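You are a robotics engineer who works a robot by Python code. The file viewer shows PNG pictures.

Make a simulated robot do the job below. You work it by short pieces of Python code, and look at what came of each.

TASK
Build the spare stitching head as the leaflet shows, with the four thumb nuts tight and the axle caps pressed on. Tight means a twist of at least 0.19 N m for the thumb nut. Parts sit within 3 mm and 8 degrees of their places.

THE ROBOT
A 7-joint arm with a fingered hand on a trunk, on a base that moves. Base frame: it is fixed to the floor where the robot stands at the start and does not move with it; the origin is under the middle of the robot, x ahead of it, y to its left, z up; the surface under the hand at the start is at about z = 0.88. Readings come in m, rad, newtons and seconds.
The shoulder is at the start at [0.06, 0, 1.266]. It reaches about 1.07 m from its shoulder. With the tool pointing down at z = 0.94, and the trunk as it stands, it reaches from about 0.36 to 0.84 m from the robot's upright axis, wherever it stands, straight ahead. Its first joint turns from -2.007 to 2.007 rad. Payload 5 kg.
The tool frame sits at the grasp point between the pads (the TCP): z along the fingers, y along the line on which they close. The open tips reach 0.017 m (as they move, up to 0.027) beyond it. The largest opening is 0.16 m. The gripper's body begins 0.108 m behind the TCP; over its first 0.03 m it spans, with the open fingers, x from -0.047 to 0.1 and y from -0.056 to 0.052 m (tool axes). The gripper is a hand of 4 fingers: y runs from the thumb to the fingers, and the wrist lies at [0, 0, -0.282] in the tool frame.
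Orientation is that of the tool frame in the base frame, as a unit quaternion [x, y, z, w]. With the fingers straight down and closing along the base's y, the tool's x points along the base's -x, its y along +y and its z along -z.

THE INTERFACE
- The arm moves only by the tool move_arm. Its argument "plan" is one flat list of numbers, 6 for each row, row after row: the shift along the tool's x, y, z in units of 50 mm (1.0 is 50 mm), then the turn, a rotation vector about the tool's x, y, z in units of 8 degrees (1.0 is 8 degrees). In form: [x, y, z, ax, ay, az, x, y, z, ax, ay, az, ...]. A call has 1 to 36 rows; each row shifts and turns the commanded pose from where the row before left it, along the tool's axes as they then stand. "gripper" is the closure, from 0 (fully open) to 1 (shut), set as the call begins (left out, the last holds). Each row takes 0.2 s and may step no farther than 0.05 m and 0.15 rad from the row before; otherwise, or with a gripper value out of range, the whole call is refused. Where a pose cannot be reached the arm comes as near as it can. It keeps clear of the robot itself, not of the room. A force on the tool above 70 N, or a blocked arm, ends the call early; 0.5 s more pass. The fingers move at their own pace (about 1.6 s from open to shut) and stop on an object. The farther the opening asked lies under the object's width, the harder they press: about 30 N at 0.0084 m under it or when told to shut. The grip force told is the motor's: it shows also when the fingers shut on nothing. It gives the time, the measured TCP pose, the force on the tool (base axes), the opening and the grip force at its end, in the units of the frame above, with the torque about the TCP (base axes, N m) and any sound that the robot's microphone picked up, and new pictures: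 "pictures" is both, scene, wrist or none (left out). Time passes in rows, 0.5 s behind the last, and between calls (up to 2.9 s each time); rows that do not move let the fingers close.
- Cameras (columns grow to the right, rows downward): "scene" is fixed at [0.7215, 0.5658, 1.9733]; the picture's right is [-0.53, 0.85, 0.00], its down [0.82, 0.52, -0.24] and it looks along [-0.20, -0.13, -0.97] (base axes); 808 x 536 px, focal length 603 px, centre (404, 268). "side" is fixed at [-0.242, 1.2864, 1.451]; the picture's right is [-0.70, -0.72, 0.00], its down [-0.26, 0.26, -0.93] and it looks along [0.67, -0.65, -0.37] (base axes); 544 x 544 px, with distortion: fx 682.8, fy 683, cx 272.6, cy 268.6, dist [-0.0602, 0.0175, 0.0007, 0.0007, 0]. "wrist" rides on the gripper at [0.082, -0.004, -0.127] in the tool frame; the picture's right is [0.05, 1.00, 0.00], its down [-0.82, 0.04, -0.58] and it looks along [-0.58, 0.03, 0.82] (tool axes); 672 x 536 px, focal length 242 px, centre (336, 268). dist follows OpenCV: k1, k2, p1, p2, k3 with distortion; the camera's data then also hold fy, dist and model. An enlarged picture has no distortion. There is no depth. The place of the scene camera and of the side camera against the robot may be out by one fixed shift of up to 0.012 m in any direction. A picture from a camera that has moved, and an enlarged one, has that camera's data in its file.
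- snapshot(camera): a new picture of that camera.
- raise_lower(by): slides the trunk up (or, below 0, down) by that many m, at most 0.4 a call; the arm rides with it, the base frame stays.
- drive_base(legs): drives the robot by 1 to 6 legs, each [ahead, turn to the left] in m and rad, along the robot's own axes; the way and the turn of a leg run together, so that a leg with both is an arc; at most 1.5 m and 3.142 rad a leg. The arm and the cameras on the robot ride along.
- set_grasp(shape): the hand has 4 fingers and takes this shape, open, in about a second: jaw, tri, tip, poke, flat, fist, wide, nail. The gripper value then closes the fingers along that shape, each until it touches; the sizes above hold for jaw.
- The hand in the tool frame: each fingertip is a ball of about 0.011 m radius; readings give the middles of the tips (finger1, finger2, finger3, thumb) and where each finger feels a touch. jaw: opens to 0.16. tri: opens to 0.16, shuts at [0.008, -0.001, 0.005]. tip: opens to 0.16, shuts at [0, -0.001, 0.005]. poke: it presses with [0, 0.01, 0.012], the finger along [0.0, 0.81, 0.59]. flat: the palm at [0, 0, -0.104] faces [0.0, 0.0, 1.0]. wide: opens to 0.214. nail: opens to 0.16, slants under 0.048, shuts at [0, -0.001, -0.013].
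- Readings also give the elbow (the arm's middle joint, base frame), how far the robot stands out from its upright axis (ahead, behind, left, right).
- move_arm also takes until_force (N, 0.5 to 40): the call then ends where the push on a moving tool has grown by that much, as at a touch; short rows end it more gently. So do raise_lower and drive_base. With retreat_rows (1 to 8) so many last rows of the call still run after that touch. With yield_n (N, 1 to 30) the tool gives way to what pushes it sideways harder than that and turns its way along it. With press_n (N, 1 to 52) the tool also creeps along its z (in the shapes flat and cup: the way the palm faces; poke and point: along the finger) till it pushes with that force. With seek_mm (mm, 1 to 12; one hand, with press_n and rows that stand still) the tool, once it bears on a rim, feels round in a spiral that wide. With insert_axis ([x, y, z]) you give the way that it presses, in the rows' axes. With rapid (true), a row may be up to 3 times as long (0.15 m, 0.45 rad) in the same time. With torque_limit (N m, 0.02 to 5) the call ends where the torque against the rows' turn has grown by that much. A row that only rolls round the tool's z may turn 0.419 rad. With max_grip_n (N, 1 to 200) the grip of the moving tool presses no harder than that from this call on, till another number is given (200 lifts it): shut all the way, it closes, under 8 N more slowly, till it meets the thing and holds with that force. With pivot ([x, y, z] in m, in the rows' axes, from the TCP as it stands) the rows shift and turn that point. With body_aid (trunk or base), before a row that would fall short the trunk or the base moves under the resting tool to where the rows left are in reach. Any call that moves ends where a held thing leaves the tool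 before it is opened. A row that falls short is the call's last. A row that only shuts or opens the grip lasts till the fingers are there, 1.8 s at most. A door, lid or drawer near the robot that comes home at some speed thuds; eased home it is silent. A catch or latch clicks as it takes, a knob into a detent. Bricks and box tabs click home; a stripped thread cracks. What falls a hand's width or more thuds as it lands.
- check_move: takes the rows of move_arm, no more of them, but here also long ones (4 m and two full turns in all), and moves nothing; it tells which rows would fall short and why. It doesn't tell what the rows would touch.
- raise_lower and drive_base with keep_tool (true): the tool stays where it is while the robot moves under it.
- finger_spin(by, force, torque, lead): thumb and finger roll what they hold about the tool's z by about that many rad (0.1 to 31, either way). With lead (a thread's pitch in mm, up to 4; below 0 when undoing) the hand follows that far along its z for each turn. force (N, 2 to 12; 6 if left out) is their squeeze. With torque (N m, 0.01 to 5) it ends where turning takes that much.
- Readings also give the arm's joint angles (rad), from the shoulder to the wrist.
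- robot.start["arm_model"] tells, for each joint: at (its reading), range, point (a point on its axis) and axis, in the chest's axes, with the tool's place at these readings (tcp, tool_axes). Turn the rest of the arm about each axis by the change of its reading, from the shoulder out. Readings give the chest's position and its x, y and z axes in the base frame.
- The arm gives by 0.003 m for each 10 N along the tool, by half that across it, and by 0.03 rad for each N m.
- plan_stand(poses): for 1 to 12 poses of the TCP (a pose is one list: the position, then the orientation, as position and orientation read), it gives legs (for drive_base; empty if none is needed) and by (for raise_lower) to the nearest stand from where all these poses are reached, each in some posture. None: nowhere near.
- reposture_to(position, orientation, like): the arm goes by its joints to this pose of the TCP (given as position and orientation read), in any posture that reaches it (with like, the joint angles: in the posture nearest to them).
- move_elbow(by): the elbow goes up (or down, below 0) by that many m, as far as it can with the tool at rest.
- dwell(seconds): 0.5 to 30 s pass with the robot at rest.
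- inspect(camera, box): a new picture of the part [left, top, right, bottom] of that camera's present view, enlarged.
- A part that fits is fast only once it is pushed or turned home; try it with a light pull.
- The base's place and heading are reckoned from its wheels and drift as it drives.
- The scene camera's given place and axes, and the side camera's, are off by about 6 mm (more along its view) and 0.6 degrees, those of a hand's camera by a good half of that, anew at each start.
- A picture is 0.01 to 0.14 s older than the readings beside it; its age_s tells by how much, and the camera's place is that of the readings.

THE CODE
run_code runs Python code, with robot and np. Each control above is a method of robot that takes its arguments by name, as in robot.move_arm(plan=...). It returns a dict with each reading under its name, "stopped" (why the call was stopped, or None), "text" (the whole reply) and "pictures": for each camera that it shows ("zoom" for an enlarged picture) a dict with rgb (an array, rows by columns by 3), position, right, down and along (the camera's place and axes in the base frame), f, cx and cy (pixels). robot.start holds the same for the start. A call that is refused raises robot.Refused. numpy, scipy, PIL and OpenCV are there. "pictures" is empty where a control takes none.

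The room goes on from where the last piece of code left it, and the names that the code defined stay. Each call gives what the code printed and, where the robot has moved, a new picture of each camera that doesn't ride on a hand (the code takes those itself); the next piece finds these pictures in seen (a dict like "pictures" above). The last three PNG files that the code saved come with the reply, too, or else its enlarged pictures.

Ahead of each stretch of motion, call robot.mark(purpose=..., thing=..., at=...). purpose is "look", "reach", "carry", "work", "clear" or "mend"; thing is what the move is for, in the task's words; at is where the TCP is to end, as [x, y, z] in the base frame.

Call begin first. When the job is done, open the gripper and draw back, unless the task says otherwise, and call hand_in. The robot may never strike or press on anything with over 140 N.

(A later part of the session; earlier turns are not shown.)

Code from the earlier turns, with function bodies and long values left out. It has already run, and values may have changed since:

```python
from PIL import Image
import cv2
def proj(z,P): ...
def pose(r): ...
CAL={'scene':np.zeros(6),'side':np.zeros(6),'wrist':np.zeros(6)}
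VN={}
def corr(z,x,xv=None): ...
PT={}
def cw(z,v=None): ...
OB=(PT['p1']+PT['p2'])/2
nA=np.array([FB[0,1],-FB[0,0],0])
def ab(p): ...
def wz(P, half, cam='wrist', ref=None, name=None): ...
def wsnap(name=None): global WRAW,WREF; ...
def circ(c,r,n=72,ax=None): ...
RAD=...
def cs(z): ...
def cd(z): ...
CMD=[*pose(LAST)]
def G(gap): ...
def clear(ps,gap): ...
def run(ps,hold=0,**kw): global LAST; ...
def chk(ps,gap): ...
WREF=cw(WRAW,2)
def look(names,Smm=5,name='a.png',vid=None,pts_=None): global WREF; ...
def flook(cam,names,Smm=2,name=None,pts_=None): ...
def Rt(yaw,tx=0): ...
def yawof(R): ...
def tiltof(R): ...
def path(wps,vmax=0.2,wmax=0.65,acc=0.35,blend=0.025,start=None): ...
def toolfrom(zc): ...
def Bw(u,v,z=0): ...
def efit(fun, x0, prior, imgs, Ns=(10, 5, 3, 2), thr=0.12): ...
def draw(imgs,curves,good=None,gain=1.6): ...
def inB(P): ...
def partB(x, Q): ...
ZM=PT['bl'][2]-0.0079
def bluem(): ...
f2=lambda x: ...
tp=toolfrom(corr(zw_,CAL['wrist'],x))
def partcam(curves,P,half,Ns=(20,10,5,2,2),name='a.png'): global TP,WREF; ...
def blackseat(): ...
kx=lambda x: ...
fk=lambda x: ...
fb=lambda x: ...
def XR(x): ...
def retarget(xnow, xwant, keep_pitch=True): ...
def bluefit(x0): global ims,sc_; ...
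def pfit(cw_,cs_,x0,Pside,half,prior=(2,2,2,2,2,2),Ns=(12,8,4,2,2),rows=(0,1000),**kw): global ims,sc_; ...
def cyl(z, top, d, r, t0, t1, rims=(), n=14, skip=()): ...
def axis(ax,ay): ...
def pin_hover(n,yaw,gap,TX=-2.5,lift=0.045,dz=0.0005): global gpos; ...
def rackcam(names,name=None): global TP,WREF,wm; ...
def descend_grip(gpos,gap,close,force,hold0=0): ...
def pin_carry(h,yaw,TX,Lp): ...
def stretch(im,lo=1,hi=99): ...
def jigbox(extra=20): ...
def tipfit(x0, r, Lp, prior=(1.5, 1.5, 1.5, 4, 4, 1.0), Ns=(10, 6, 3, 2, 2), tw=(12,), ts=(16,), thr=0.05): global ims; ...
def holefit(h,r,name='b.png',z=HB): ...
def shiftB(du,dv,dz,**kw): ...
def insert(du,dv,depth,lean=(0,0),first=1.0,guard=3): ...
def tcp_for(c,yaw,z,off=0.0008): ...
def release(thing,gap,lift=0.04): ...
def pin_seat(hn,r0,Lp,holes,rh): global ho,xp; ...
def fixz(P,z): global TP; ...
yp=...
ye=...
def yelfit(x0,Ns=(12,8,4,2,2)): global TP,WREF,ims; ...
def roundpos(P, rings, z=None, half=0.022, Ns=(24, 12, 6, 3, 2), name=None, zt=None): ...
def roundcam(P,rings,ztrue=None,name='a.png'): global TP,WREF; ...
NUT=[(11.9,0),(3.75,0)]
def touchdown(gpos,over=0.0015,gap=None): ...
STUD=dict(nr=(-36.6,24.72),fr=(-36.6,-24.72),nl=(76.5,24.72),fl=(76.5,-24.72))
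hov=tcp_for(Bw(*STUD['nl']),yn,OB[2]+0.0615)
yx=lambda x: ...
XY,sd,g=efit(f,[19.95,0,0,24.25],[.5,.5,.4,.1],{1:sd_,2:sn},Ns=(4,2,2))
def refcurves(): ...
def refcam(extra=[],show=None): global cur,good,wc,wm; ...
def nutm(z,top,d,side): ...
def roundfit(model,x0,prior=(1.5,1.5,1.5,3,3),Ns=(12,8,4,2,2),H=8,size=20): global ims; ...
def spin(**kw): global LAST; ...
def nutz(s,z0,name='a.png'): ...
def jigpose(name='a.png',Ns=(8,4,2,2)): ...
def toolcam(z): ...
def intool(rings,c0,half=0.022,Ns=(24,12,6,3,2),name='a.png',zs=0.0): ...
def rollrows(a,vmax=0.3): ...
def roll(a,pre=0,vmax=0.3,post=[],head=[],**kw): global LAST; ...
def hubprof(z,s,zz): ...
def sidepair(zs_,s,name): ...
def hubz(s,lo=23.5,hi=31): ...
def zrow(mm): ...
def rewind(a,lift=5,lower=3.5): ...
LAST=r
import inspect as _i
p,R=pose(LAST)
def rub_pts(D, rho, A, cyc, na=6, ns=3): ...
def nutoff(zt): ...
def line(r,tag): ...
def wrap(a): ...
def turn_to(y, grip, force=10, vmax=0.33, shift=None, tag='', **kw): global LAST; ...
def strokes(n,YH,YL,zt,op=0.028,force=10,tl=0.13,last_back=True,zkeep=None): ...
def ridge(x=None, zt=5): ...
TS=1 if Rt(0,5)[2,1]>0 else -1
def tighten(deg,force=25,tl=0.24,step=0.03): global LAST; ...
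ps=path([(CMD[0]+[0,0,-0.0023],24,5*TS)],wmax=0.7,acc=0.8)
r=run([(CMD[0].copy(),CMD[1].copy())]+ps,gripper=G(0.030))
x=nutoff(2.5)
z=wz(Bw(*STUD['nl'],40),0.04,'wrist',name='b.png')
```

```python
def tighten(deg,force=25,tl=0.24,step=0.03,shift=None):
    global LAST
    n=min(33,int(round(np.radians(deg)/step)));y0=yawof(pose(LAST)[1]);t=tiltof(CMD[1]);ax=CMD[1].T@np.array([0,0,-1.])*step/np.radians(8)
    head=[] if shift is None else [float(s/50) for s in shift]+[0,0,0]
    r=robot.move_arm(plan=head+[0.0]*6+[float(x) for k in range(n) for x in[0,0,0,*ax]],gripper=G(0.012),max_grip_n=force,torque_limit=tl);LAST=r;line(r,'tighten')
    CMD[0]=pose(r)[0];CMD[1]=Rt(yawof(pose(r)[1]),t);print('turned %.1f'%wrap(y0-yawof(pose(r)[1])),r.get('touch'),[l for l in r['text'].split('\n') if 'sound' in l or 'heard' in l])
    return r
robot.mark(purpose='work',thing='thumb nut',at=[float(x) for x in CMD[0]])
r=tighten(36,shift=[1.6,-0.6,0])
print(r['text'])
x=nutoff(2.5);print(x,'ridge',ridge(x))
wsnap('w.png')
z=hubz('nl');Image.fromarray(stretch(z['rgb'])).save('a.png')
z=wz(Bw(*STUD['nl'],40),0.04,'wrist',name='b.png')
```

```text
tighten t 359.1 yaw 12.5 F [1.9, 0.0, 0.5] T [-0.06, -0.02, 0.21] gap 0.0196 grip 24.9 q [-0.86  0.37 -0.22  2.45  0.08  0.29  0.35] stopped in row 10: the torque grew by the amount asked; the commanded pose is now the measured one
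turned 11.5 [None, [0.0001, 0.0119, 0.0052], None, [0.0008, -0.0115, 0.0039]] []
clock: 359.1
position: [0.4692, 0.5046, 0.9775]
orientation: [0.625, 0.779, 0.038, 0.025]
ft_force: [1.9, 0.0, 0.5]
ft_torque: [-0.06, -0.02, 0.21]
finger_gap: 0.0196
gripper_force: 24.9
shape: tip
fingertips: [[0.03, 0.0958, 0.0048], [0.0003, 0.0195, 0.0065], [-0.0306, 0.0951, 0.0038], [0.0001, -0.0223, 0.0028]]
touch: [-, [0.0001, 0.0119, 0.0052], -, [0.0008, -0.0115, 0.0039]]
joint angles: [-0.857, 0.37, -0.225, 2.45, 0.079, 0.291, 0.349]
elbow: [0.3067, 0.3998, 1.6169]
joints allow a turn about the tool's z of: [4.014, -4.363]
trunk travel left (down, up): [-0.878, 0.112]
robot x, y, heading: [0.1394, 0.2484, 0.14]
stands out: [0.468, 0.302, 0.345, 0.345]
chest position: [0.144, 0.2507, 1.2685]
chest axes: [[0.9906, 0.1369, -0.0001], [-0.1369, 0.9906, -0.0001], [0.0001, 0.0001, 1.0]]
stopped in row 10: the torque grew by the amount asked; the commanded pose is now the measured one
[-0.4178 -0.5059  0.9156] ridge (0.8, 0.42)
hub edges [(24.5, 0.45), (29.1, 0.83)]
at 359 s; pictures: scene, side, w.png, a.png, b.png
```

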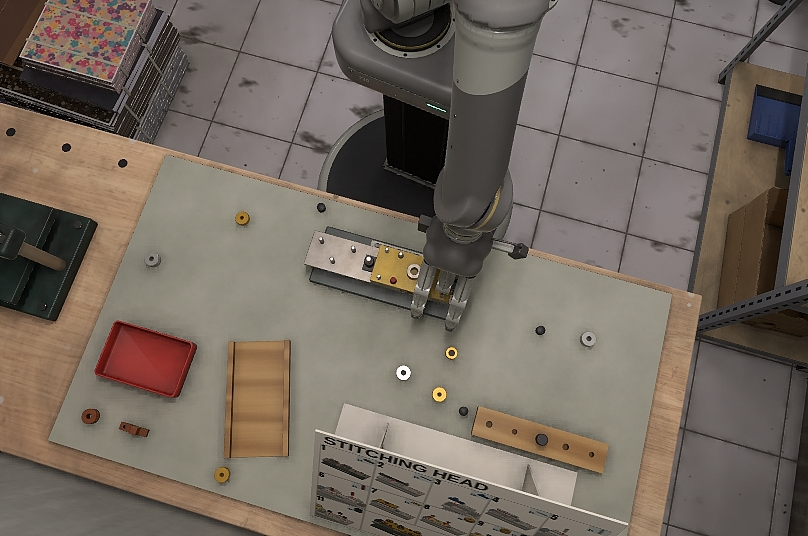

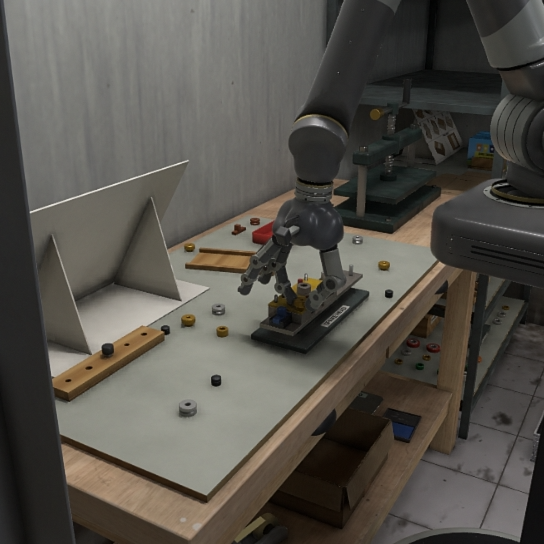

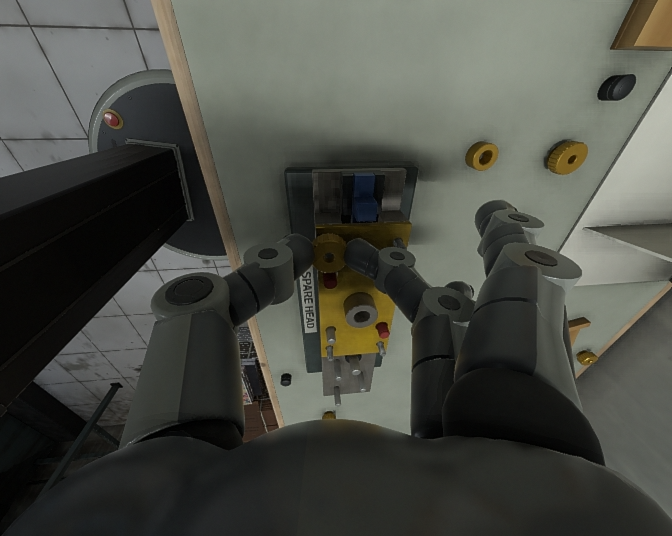

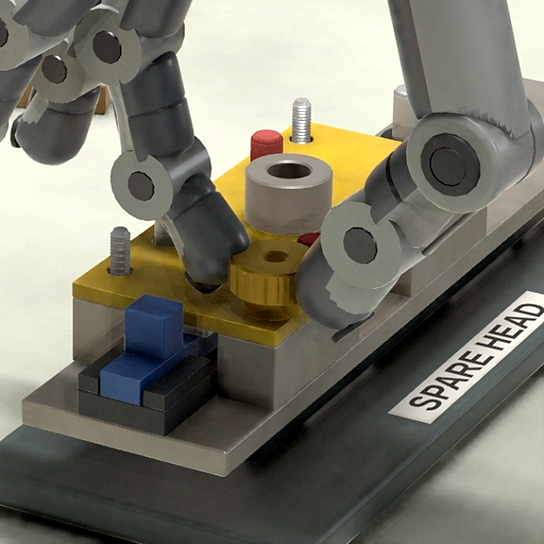

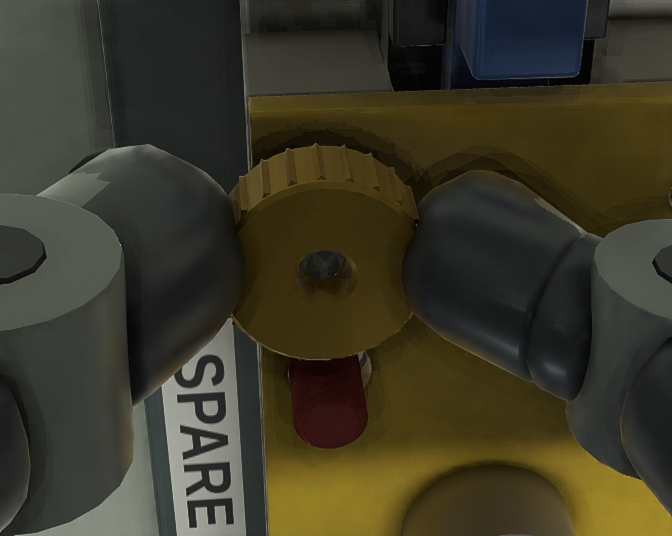

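```python
robot.mark(purpose='work',thing='thumb nut',at=[float(x) for x in CMD[0]])
def more(deg,force=32,tl=0.09,step=0.03):
    global LAST
    n=int(round(np.radians(deg)/step));y0=yawof(pose(LAST)[1]);t=tiltof(CMD[1]);ax=CMD[1].T@np.array([0,0,-1.])*step/np.radians(8)
    r=robot.move_arm(plan=[float(x) for k in range(n) for x in[0,0,0,*ax]],gripper=G(0.008),max_grip_n=force,torque_limit=tl);LAST=r;line(r,'more')
    CMD[0]=pose(r)[0];CMD[1]=Rt(yawof(pose(r)[1]),t);print('turned %.1f'%wrap(y0-yawof(pose(r)[1])),r.get('touch'),r['text'].split('\n')[-2:])
    return r
r=more(14)
x=nutoff(1.5);print(x,'ridge',ridge(x))
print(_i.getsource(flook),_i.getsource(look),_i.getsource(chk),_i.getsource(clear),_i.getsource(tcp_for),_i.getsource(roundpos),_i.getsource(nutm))
print({k:np.round(v,4) for k,v in PT.items()})
```

```text
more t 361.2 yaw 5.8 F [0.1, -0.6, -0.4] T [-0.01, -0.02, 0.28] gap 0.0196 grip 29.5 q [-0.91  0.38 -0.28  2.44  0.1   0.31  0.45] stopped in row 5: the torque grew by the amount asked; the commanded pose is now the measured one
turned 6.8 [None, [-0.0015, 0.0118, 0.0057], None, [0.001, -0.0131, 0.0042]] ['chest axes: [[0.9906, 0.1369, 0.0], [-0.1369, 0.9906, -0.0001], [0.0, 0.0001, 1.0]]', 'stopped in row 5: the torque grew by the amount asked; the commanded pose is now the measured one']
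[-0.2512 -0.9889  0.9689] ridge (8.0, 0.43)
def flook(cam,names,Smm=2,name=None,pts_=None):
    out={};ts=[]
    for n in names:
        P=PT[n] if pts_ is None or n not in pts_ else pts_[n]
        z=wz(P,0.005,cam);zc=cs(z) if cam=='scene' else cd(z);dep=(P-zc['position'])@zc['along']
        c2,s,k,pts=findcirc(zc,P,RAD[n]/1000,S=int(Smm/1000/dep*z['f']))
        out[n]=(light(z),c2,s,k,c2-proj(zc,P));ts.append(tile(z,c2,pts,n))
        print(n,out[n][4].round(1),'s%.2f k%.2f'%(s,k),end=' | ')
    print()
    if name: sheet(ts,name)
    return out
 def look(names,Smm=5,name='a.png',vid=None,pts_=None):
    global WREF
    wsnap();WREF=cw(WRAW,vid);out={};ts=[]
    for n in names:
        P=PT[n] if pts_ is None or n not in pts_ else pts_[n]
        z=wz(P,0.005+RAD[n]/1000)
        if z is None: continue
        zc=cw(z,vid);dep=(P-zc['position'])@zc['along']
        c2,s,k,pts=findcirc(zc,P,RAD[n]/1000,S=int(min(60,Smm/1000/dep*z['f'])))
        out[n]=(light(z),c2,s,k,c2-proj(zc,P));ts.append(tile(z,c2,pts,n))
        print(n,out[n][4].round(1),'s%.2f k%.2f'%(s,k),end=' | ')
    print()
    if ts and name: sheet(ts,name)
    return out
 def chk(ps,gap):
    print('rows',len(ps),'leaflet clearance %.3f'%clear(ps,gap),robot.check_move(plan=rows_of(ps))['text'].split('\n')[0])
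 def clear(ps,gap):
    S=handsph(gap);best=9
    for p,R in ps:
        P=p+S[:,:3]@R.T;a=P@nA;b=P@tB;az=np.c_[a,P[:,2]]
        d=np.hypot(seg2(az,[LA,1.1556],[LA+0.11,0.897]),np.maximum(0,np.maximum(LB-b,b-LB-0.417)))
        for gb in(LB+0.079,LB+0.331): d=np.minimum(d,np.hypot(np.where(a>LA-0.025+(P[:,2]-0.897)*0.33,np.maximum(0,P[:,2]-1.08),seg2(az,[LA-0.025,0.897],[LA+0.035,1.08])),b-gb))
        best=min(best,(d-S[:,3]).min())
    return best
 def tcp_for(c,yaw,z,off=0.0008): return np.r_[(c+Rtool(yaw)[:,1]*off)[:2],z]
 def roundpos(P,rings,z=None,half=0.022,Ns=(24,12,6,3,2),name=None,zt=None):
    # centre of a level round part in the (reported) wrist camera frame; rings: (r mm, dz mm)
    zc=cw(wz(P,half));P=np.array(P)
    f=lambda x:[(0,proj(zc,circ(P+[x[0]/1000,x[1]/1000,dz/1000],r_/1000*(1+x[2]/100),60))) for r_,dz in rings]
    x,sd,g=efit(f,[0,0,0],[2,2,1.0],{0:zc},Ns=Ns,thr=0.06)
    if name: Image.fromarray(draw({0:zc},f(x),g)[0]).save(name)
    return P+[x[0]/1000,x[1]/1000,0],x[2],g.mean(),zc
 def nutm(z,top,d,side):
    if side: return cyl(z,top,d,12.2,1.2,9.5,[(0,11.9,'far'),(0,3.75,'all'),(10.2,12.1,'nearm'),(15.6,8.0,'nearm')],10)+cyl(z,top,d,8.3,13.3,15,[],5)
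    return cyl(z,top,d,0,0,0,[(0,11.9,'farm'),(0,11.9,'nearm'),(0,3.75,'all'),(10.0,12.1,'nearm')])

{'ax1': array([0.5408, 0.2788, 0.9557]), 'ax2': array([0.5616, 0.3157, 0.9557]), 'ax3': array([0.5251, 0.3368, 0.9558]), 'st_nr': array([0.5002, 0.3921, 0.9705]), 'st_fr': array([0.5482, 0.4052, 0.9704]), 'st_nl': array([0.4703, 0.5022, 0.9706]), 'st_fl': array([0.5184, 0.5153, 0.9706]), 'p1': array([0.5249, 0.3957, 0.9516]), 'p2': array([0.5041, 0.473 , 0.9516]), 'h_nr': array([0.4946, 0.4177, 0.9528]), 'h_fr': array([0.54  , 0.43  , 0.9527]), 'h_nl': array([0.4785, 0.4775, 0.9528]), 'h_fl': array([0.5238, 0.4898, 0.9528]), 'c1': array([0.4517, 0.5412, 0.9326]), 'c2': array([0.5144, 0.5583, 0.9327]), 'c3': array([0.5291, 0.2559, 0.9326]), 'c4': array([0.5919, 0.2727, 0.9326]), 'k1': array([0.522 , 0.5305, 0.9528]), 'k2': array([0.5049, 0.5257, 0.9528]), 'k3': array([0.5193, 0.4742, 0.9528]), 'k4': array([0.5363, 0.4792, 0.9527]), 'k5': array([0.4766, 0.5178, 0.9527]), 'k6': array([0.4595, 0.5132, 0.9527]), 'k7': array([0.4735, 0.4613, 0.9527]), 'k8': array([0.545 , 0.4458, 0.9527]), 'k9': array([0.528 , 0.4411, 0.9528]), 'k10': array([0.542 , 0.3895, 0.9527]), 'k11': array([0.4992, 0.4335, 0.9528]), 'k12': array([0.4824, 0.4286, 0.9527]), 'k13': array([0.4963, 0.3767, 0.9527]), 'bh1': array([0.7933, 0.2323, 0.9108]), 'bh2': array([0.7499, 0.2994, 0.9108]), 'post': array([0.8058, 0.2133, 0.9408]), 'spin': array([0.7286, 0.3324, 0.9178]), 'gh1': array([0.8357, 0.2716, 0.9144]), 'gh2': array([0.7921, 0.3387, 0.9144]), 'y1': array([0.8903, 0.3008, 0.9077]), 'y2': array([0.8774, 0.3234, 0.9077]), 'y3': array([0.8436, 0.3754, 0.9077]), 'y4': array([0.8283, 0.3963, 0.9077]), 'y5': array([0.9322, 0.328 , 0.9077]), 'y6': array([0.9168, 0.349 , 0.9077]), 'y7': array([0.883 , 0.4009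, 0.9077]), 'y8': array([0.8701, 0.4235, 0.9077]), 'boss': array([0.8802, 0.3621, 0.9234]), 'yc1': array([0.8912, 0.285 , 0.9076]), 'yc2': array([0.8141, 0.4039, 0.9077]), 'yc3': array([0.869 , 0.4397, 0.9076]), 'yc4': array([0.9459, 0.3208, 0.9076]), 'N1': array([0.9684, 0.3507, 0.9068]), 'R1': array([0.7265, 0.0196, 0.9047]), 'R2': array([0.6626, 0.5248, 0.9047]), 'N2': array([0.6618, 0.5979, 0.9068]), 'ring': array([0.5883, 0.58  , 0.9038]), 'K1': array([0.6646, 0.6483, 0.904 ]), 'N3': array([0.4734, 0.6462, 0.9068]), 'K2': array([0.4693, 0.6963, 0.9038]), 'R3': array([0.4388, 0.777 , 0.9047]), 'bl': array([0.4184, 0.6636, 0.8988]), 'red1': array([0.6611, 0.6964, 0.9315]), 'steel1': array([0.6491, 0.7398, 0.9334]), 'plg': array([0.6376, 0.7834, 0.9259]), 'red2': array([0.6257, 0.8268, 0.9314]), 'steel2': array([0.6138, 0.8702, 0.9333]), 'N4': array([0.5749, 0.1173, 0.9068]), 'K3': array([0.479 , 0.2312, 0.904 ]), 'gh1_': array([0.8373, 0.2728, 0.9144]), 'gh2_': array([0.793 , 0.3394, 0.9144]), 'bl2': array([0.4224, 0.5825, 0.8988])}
at 361 s; pictures: scene, side, 892_zoom.png, 893_zoom.png
```

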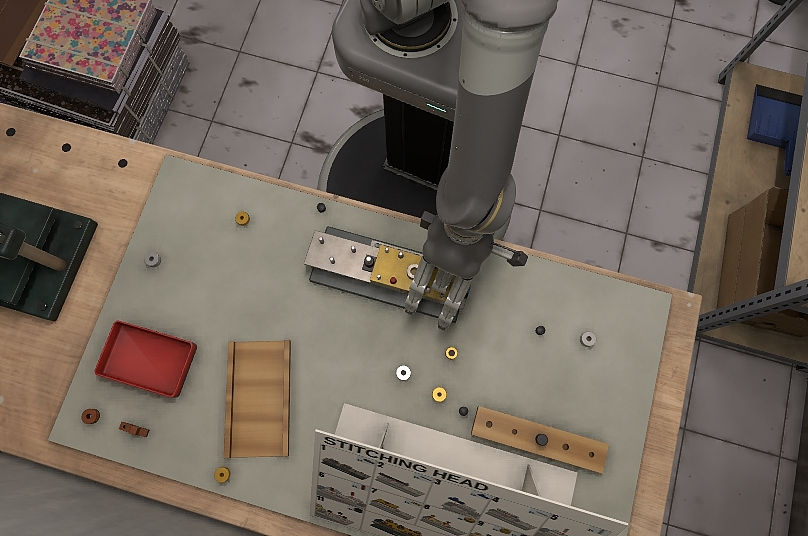

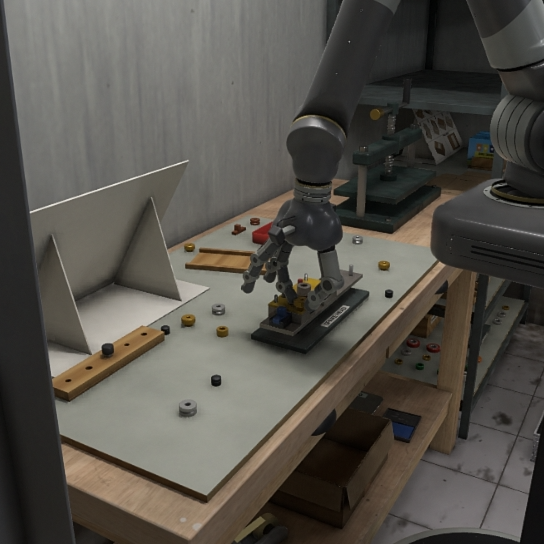

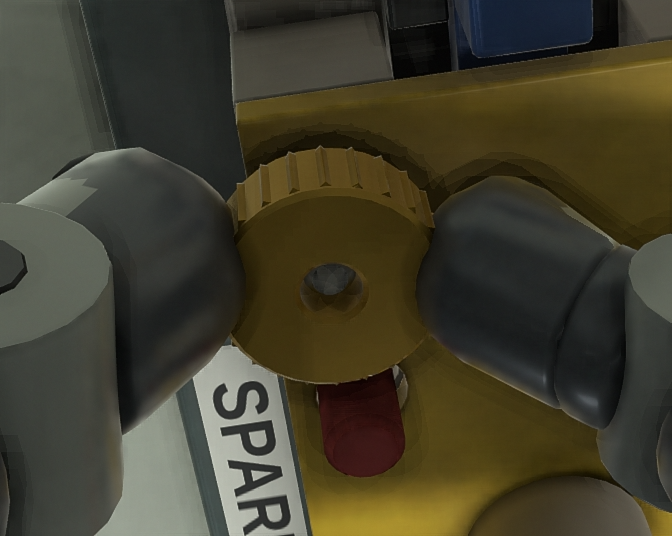

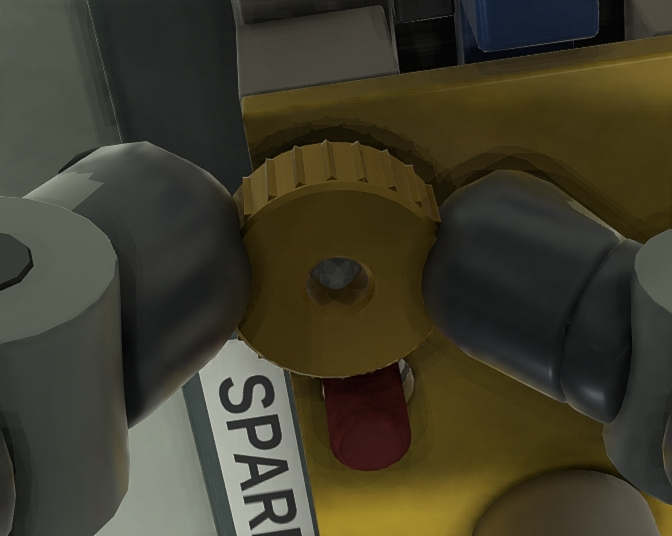

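```python
o=flook('scene',['N2','N4','N1','R2','ring','K1','K2','K3','R1','R3','plg'],name='a.png')
print({k:(np.round(ab(PT[k]),3)) for k in ['N2','N4','N1','R2','ring','K1','K2','K3','R1','R3','plg']})
p,R=pose(LAST)
# true tool position from the nut itself
tp=Bw(*STUD['nl'],40.06)-CMD[1]@np.array([-0.25,-0.9,1.0])/1000
print(tp,p,(tp-p)*1000)
CMD[0]=tp.copy()
yp=130
hov=tcp_for(PT['N2'],yp,ZM+0.02+0.025)
ps=path([(tp+[0,0,0.04],yawof(CMD[1]),tiltof(CMD[1])),(np.r_[hov[:2]-0.03*nA[:2],1.015],yp-25,0),(hov+[0,0,0.035],yp,0),(hov,yp,0)],vmax=0.2,wmax=0.7)
chk(ps,0.033)
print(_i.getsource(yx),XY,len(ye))
```

```text
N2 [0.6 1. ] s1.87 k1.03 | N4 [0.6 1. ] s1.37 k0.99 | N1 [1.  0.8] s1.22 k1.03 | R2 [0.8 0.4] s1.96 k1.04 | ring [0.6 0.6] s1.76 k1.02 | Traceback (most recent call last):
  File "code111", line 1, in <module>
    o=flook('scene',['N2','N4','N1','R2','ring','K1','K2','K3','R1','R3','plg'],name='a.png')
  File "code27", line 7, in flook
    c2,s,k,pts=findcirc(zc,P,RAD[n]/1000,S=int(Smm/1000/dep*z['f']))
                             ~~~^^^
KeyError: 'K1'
at 361 s; pictures: 898_zoom.png, 899_zoom.png, 900_zoom.png
```

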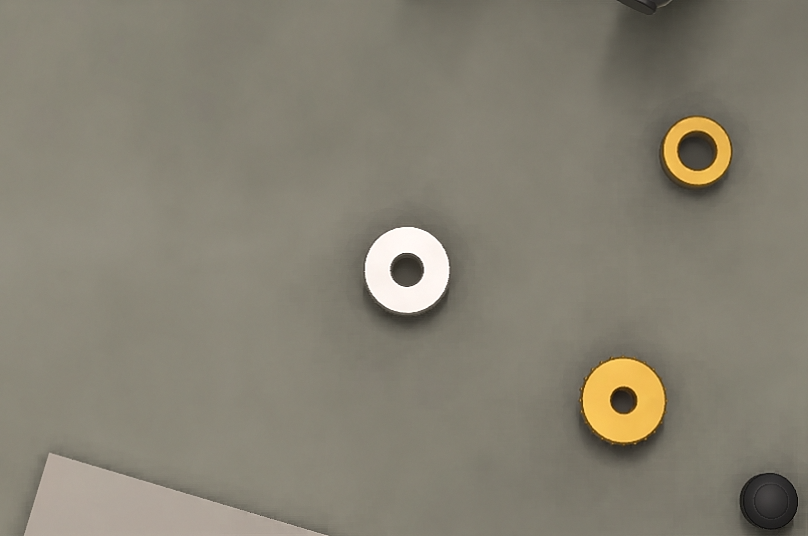

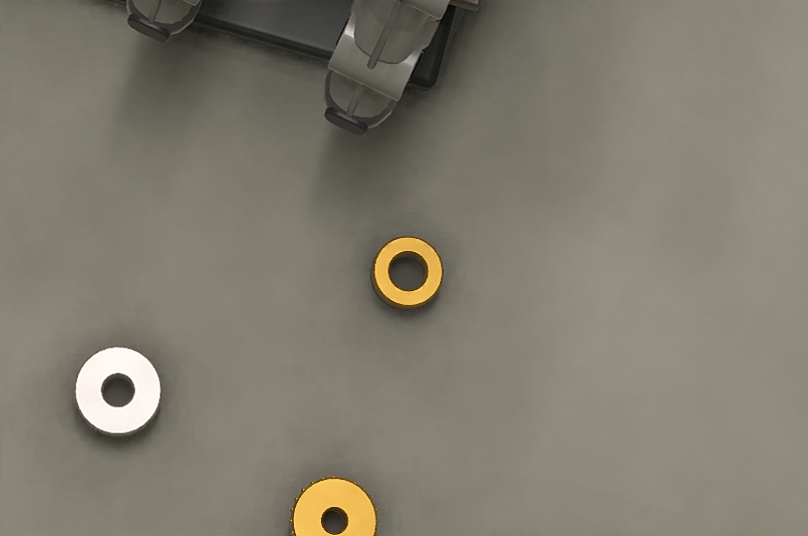

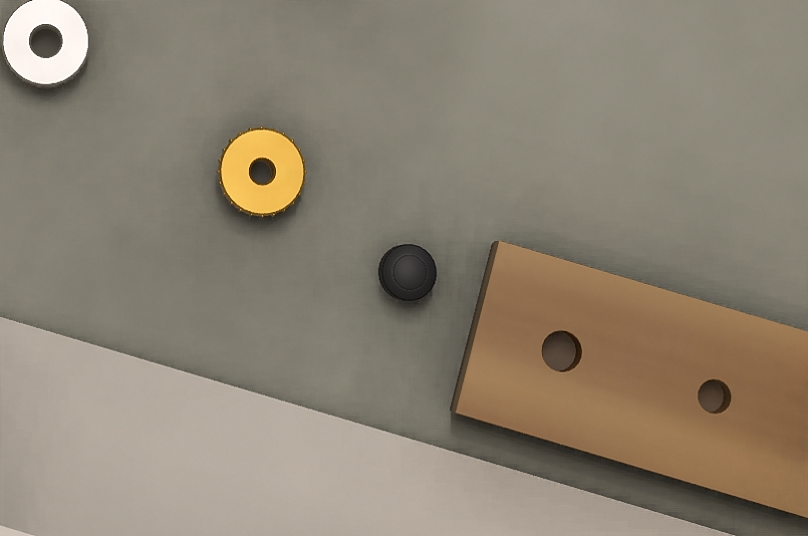

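```python
RAD.update(K1=8.1,K2=8.1,K3=8.1)
print({k:(np.round(ab(PT[k]),3)) for k in ['N2','N4','N1','R2','ring','K1','K2','K3','R1','R3','plg']})
p,R=pose(LAST)
tp=Bw(*STUD['nl'],40.06)-CMD[1]@np.array([-0.25,-0.9,1.0])/1000
print(tp,p,(tp-p)*1000)
CMD[0]=tp.copy()
yp=136
hov=tcp_for(PT['N2'],yp,ZM+0.02+0.025)
ps=path([(tp+[0,0,0.045],yawof(CMD[1]),tiltof(CMD[1])),(np.r_[hov[:2]-0.035*nA[:2],1.015],yp-20,0),(hov+[0,0,0.035],yp,0),(hov,yp,0)],vmax=0.2,wmax=0.7)
chk(ps,0.033)
for q,Rq in ps: print(inB(q).round(0),round(yawof(Rq)),round(tiltof(Rq),1))
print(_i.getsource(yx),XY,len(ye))
```

```text
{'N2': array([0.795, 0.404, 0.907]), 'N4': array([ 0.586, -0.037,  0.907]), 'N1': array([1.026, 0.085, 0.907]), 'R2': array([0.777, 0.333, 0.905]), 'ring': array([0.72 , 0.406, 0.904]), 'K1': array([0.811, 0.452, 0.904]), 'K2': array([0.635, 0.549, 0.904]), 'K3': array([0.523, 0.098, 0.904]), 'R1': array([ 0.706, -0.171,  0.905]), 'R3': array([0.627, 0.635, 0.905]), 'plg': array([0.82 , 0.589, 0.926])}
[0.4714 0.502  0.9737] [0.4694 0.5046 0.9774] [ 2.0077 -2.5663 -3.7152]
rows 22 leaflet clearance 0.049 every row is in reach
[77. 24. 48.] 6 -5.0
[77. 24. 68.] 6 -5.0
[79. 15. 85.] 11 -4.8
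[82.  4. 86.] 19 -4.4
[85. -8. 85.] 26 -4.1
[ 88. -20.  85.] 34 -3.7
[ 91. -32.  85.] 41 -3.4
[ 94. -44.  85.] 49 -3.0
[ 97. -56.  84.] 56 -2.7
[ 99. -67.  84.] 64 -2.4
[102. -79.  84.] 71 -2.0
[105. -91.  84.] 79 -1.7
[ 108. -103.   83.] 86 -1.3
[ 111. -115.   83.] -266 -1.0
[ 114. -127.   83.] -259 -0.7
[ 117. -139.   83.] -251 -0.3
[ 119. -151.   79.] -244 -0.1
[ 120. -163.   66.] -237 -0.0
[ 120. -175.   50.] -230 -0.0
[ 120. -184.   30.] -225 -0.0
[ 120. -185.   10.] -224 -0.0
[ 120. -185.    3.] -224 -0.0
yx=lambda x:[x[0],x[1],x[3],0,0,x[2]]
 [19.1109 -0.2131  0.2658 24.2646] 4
at 361 s; pictures: scene, side
```

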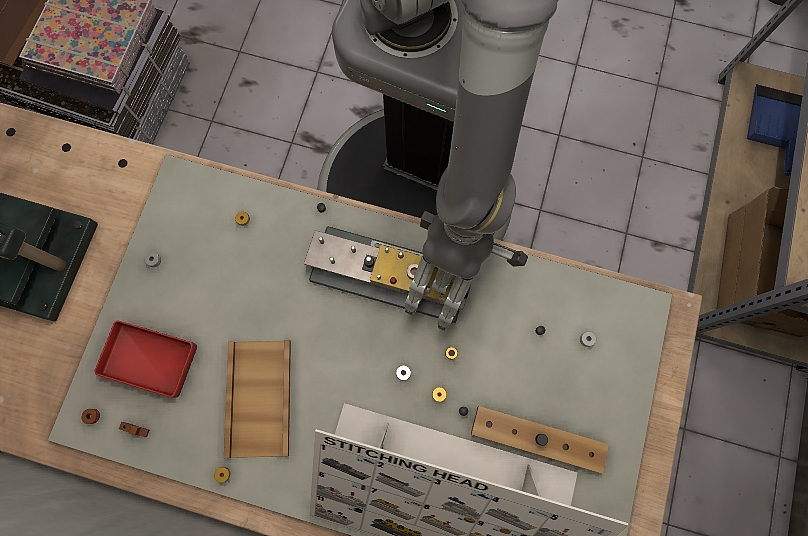

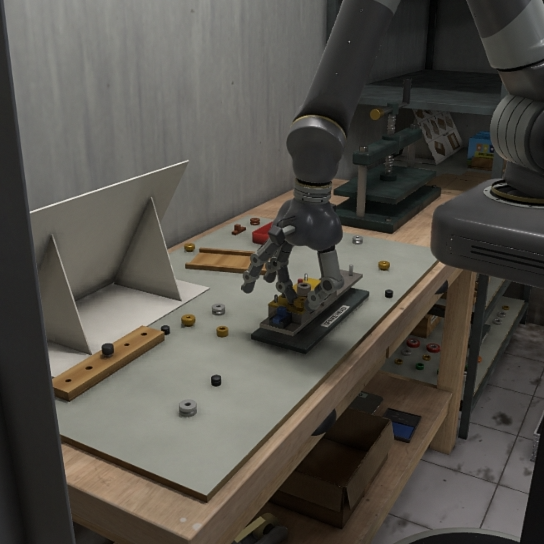

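```python
robot.mark(purpose='reach',thing='thumb nut',at=[float(x) for x in tcp_for(PT['N2'],yp,ZM+0.02)])
r=run([(CMD[0].copy(),CMD[1].copy())]+ps,gripper=G(0.033))
roundcam(PT['N2'],NUT);Image.fromarray(WRAW['rgb']).save('w.png')
def platefit(name='b.png'):
    global XY
    sn=cs(wz(Bw(20,0,24),0.075,'scene'));sd_=cd(wz(Bw(20,0,24),0.075,'side'))
    f=lambda x:[(k,proj(z,partB(yx([x[0],x[1],x[2],24.26]),c))) for k,z in((0,sn),(1,sd_)) for c in ye]
    x,sd,g=efit(f,list(XY[:3]),[2,2,1],{0:sn,1:sd_},Ns=(8,5,3,2,2));print('plate',x.round(2),sd.round(2),g.mean())
    D=draw({0:sn,1:sd_},f(x),g);Image.fromarray(np.hstack([D[0],D[1][:536]])).save(name);return x
xp=platefit();jigpose(name=None)
```

```text
t 367.1 pos [0.6604 0.5976 0.9401] yaw -224.72 tilt [1. 7.] F [0.1, 0.6, 0.1] T [0.0, -0.01, 0.01] gap 0.0344 grip 0.2 | read-cmd mm [-0.9 -0.9  4.2] 
  tips [0.0003, 0.0275, 0.0067] [-0.0009, -0.0288, 0.0043] q [-0.337, 0.801, 0.218, 1.714, -0.447, 0.756, -1.733] chest z 1.2685 ["joints allow a turn about the tool's z of: [6.109, -1.571]"]
round: scale 2.71% inl 0.41 tcp [0.6614 0.5977 0.9386] true-cmd [ 0.2 -0.8  2.7] part in tool [-0.32 -0.22 31.84]
plate [19.47 -0.35 -0.32] [0.11 0.09 0.12] 0.40441176470588236
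jig [0.5  0.67 0.24] [0.14 0.11 0.05] 0.5589123867069486
at 367 s; pictures: scene, side, a.png, w.png, b.png
```

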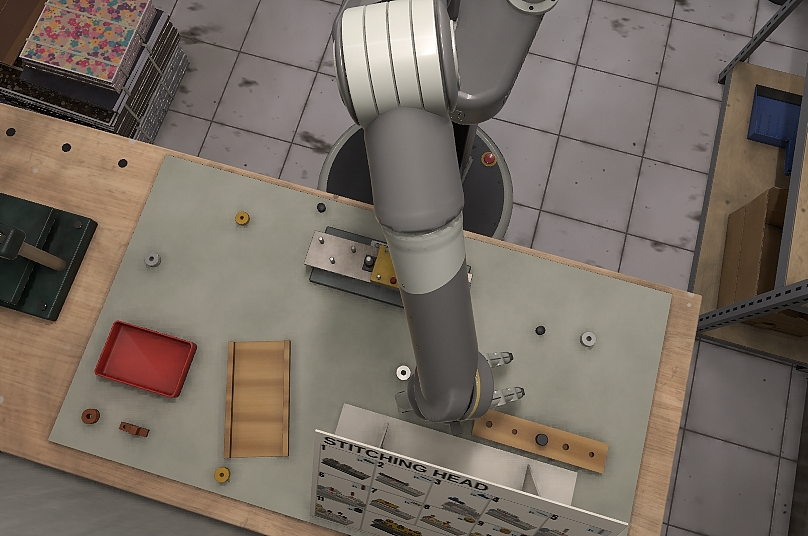

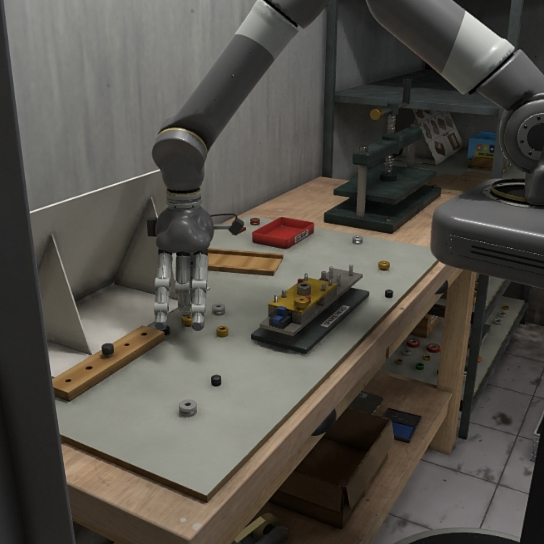

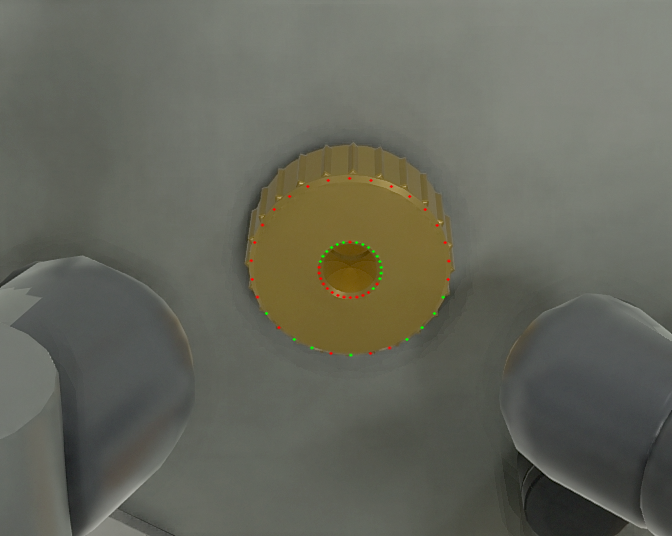

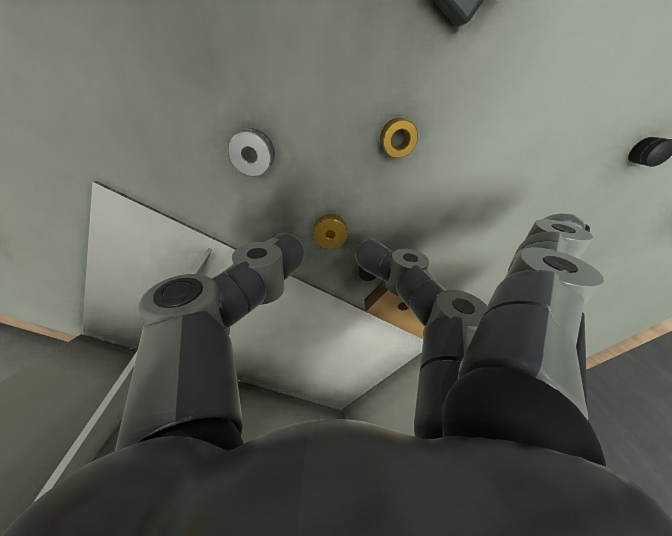

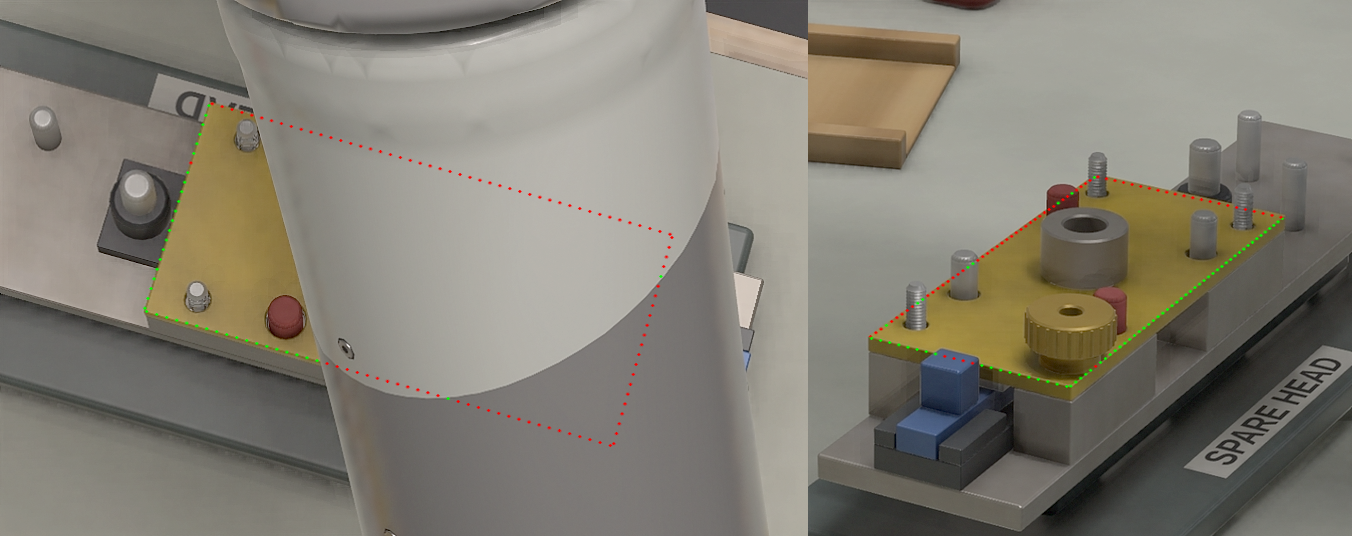

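```python
o=look(['N2','R2','ring','K2'],Smm=6,name='a.png')
```

```text
N2 [12.  -3.4] s0.74 k0.89 | R2 [13.4 -3.8] s1.17 k1.06 | ring [17.2 -4.8] s1.27 k1.03 | K2 [13.2 -2.8] s0.82 k0.95 |
at 367 s; pictures: a.png
```

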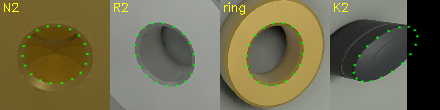

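```python
RINGS={'N':[(11.9,0),(3.75,0)],'R':[(12.4,0),(4.7,0)],'r':[(10.0,0),(5.8,0)]}
def multicam(names,show='a.png'):
    # hand camera's pose from the rims of several loose parts whose places are known
    global TP,WREF
    wsnap();ims={}
    for i,n in enumerate(names): ims[i]=wz(PT[n],0.022)
    f=lambda x:[(i,proj(corr(ims[i],CAL['wrist'],x),circ(PT[n]+[0,0,dz/1000],r_/1000,50))) for i,n in enumerate(names) for r_,dz in RINGS[n[0]]]
    x,sd,g=efit(f,np.zeros(6),[.002]*3+[.003]*3,ims,Ns=(24,12,6,3,2),thr=0.06)
    VN['now']=x;WREF=cw(WRAW,'now');TP=toolfrom(WREF);p,R=pose(LAST)
    print('cam',(x*1000).round(2),'sd',(sd*1000).round(2),'inl %.2f'%g.mean(),'\ntcp',TP[0],'yaw %.2f tx %.2f'%(yawof(TP[1]),tiltof(TP[1])),'true-read',((TP[0]-p)*1000).round(1),'true-cmd',((TP[0]-CMD[0])*1000).round(1),'part in tool',(TP[1].T@(PT[names[0]]-TP[0])*1000).round(2))
    D=draw(ims,f(x),g);Image.fromarray(np.hstack([D[i][118:418,186:486] for i in ims])).save(show)
multicam(['N2','R2','ring'])
```

```text
cam [-1.22  0.13  0.83 -1.16  1.86  1.8 ] sd [0.44 0.34 0.17 2.18 2.24 1.3 ] inl 0.50 
tcp [0.661  0.5972 0.9396] yaw -224.56 tx -0.04 true-read [ 0.6 -0.4 -0.5] true-cmd [-0.3 -1.3  3.7] part in tool [-1.   -0.13 32.8 ]
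at 367 s; pictures: a.png
```

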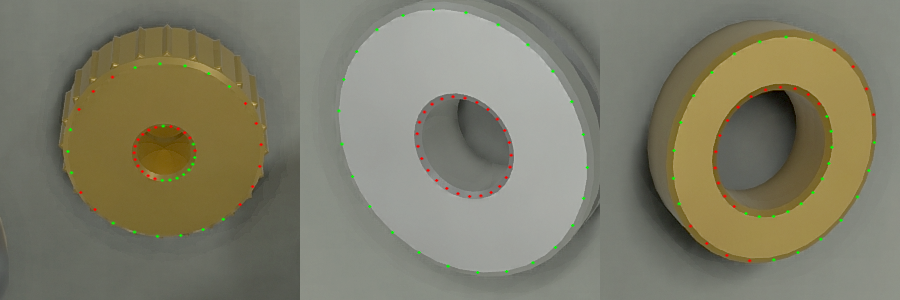

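```python
gpos=tcp_for(PT['N2'],yp,ZM+0.02)
r=touchdown(gpos,over=0.001,gap=0.037)
r=run([],hold=1,gripper=G(0.016),max_grip_n=10)
print(r['fingertips'])
x=nutoff(4.2);print(x)
wsnap('w.png');wz(PT['N2'],0.035,name='a.png')
```

```text
t 369.2 pos [0.6608 0.6012 0.9104] yaw -224.72 tilt [1. 7.] F [0.1, -0.6, 1.1] T [-0.03, -0.03, -0.02] gap 0.0384 grip 0.1 | read-cmd mm [-0.5  2.7  0.5] 
  tips [0.0002, 0.029, 0.0056] [0.0005, -0.0308, 0.0042] q [-0.346, 0.859, 0.206, 1.698, -0.45, 0.705, -1.705] chest z 1.2685 ['touch: [-, -, -, [0.0069, -0.0349, 0.0186]]', "joints allow a turn about the tool's z of: [6.109, -1.571]"]
t 370.3 pos [0.661  0.6011 0.9104] yaw -224.72 tilt [1. 7.] F [0.4, -0.8, 0.5] T [0.01, -0.01, 0.01] gap 0.0249 grip 9.8 | read-cmd mm [-0.3  2.6  0.5] 
  tips [-0.0001, 0.0191, 0.0044] [-0.001, -0.0227, 0.0029] q [-0.346, 0.859, 0.206, 1.698, -0.45, 0.705, -1.705] chest z 1.2685 ['mean force: [0.24, 0.09, 0.08]', 'touch: [-, [0.0003, 0.0118, 0.004], -, [0.0003, -0.0131, 0.0034]]', "joints allow a turn about the tool's z of: [6.109, -1.571]"]
[[0.0303, 0.1065, -0.0008], [-0.0001, 0.0191, 0.0044], [-0.0296, 0.1102, -0.0026], [-0.001, -0.0227, 0.0029]]
[ 0.2223 -0.9126  2.7834]
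at 370 s; pictures: scene, side, w.png, a.png
```

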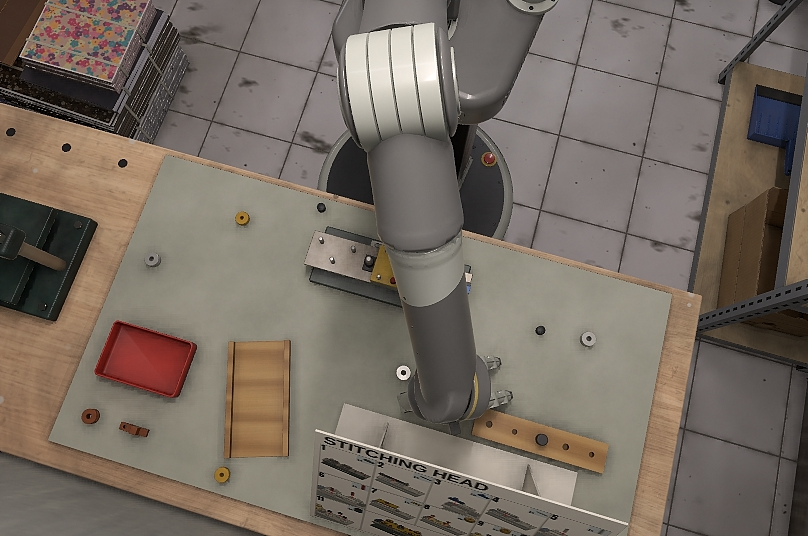

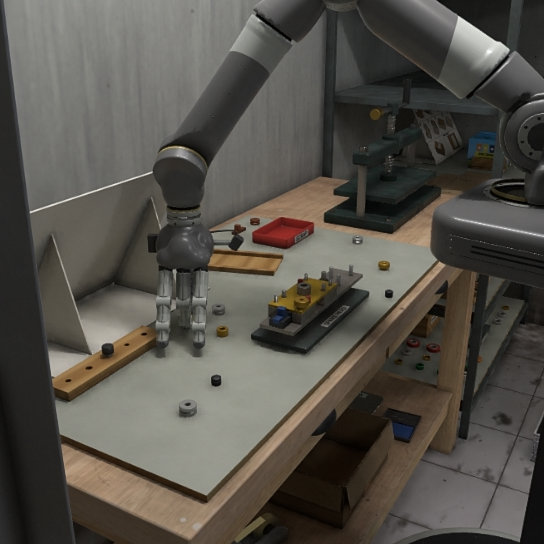

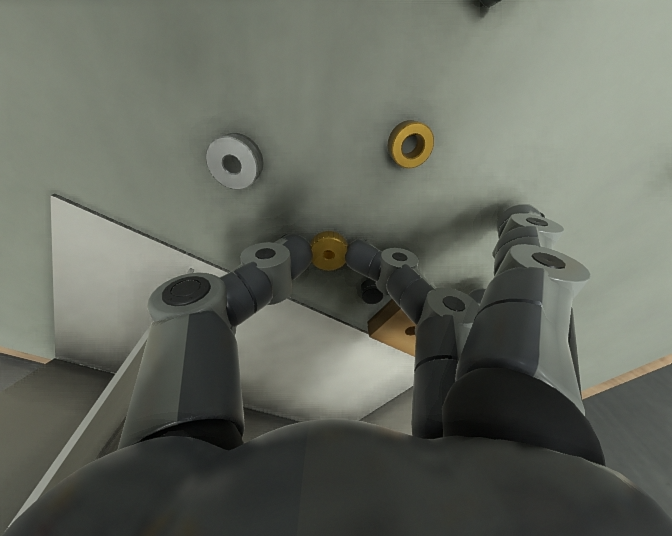

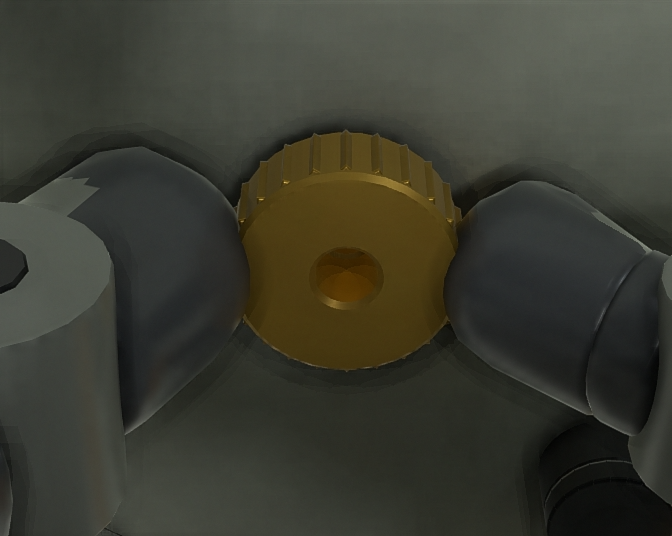

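```python
XY[:3]=(XY[:3]+xp)/2
yaw_fl=58
c=Bw(*STUD['fl'],0);hov=np.r_[(c-Rt(yaw_fl,0)@np.array([0.2,-0.9,0])/1000)[:2],OB[2]+0.0615]
p0=CMD[0].copy()
ps=path([(p0+[0,0,0.05],yp),(np.r_[p0[:2]*0.6+hov[:2]*0.4,OB[2]+0.085],yp-25),(np.r_[hov[:2],OB[2]+0.085],yaw_fl),(hov,yaw_fl)],vmax=0.18,wmax=0.7,blend=0.02)
chk(ps,0.025)
robot.mark(purpose='carry',thing='thumb nut',at=[float(x) for x in np.r_[hov[:2],OB[2]+0.0485]])
r=run(ps)
refcam(show='c.png')
xt=nutoff(3);print('nut in tool',xt)
x0=np.r_[inB(TP[0]+TP[1]@xt/1000),0,0];print(x0)
xn=roundfit(nutm,x0)
```

```text
rows 16 leaflet clearance 0.049 every row is in reach
t 374.0 pos [0.5161 0.5176 0.9946] yaw 57.48 tilt [-1.  2.] F [0.4, 0.2, -0.2] T [0.0, -0.02, 0.05] gap 0.0244 grip 4.5 | read-cmd mm [-2.9  2.3  0.5] 
  tips [-0.0001, 0.0191, 0.0044] [-0.001, -0.0227, 0.0029] q [-0.606, 0.414, -0.058, 2.255, -0.082, 0.548, -0.503] chest z 1.2685 ['touch: [-, [0.0016, 0.0118, 0.0052], -, [0.0004, -0.0142, 0.0046]]', "joints allow a turn about the tool's z of: [5.236, -3.316]"]
cam [ 0.09 -0.04  3.43  0.2   2.44  1.43] sd [0.28 0.36 0.19 1.78 1.39 0.76] inl 229/434
true tcp B [ 77.96 -24.61  58.  ] yaw 57.40 tx 0.07 pitch 0.16 true-read [ 1.8 -1.6 -4.1] true-cmd [-1.1  0.7 -3.5]
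nut in tool [ 0.2043 -0.6618  3.3513]
[ 77.6725 -23.9769  54.6492   0.       0.    ]
ROUND top [ 78.91 -22.92  57.33   0.66   0.92] [0.13 0.1  0.16 0.92 0.87] inl 0.60
at 374 s; pictures: scene, side, c.png, a.png
```

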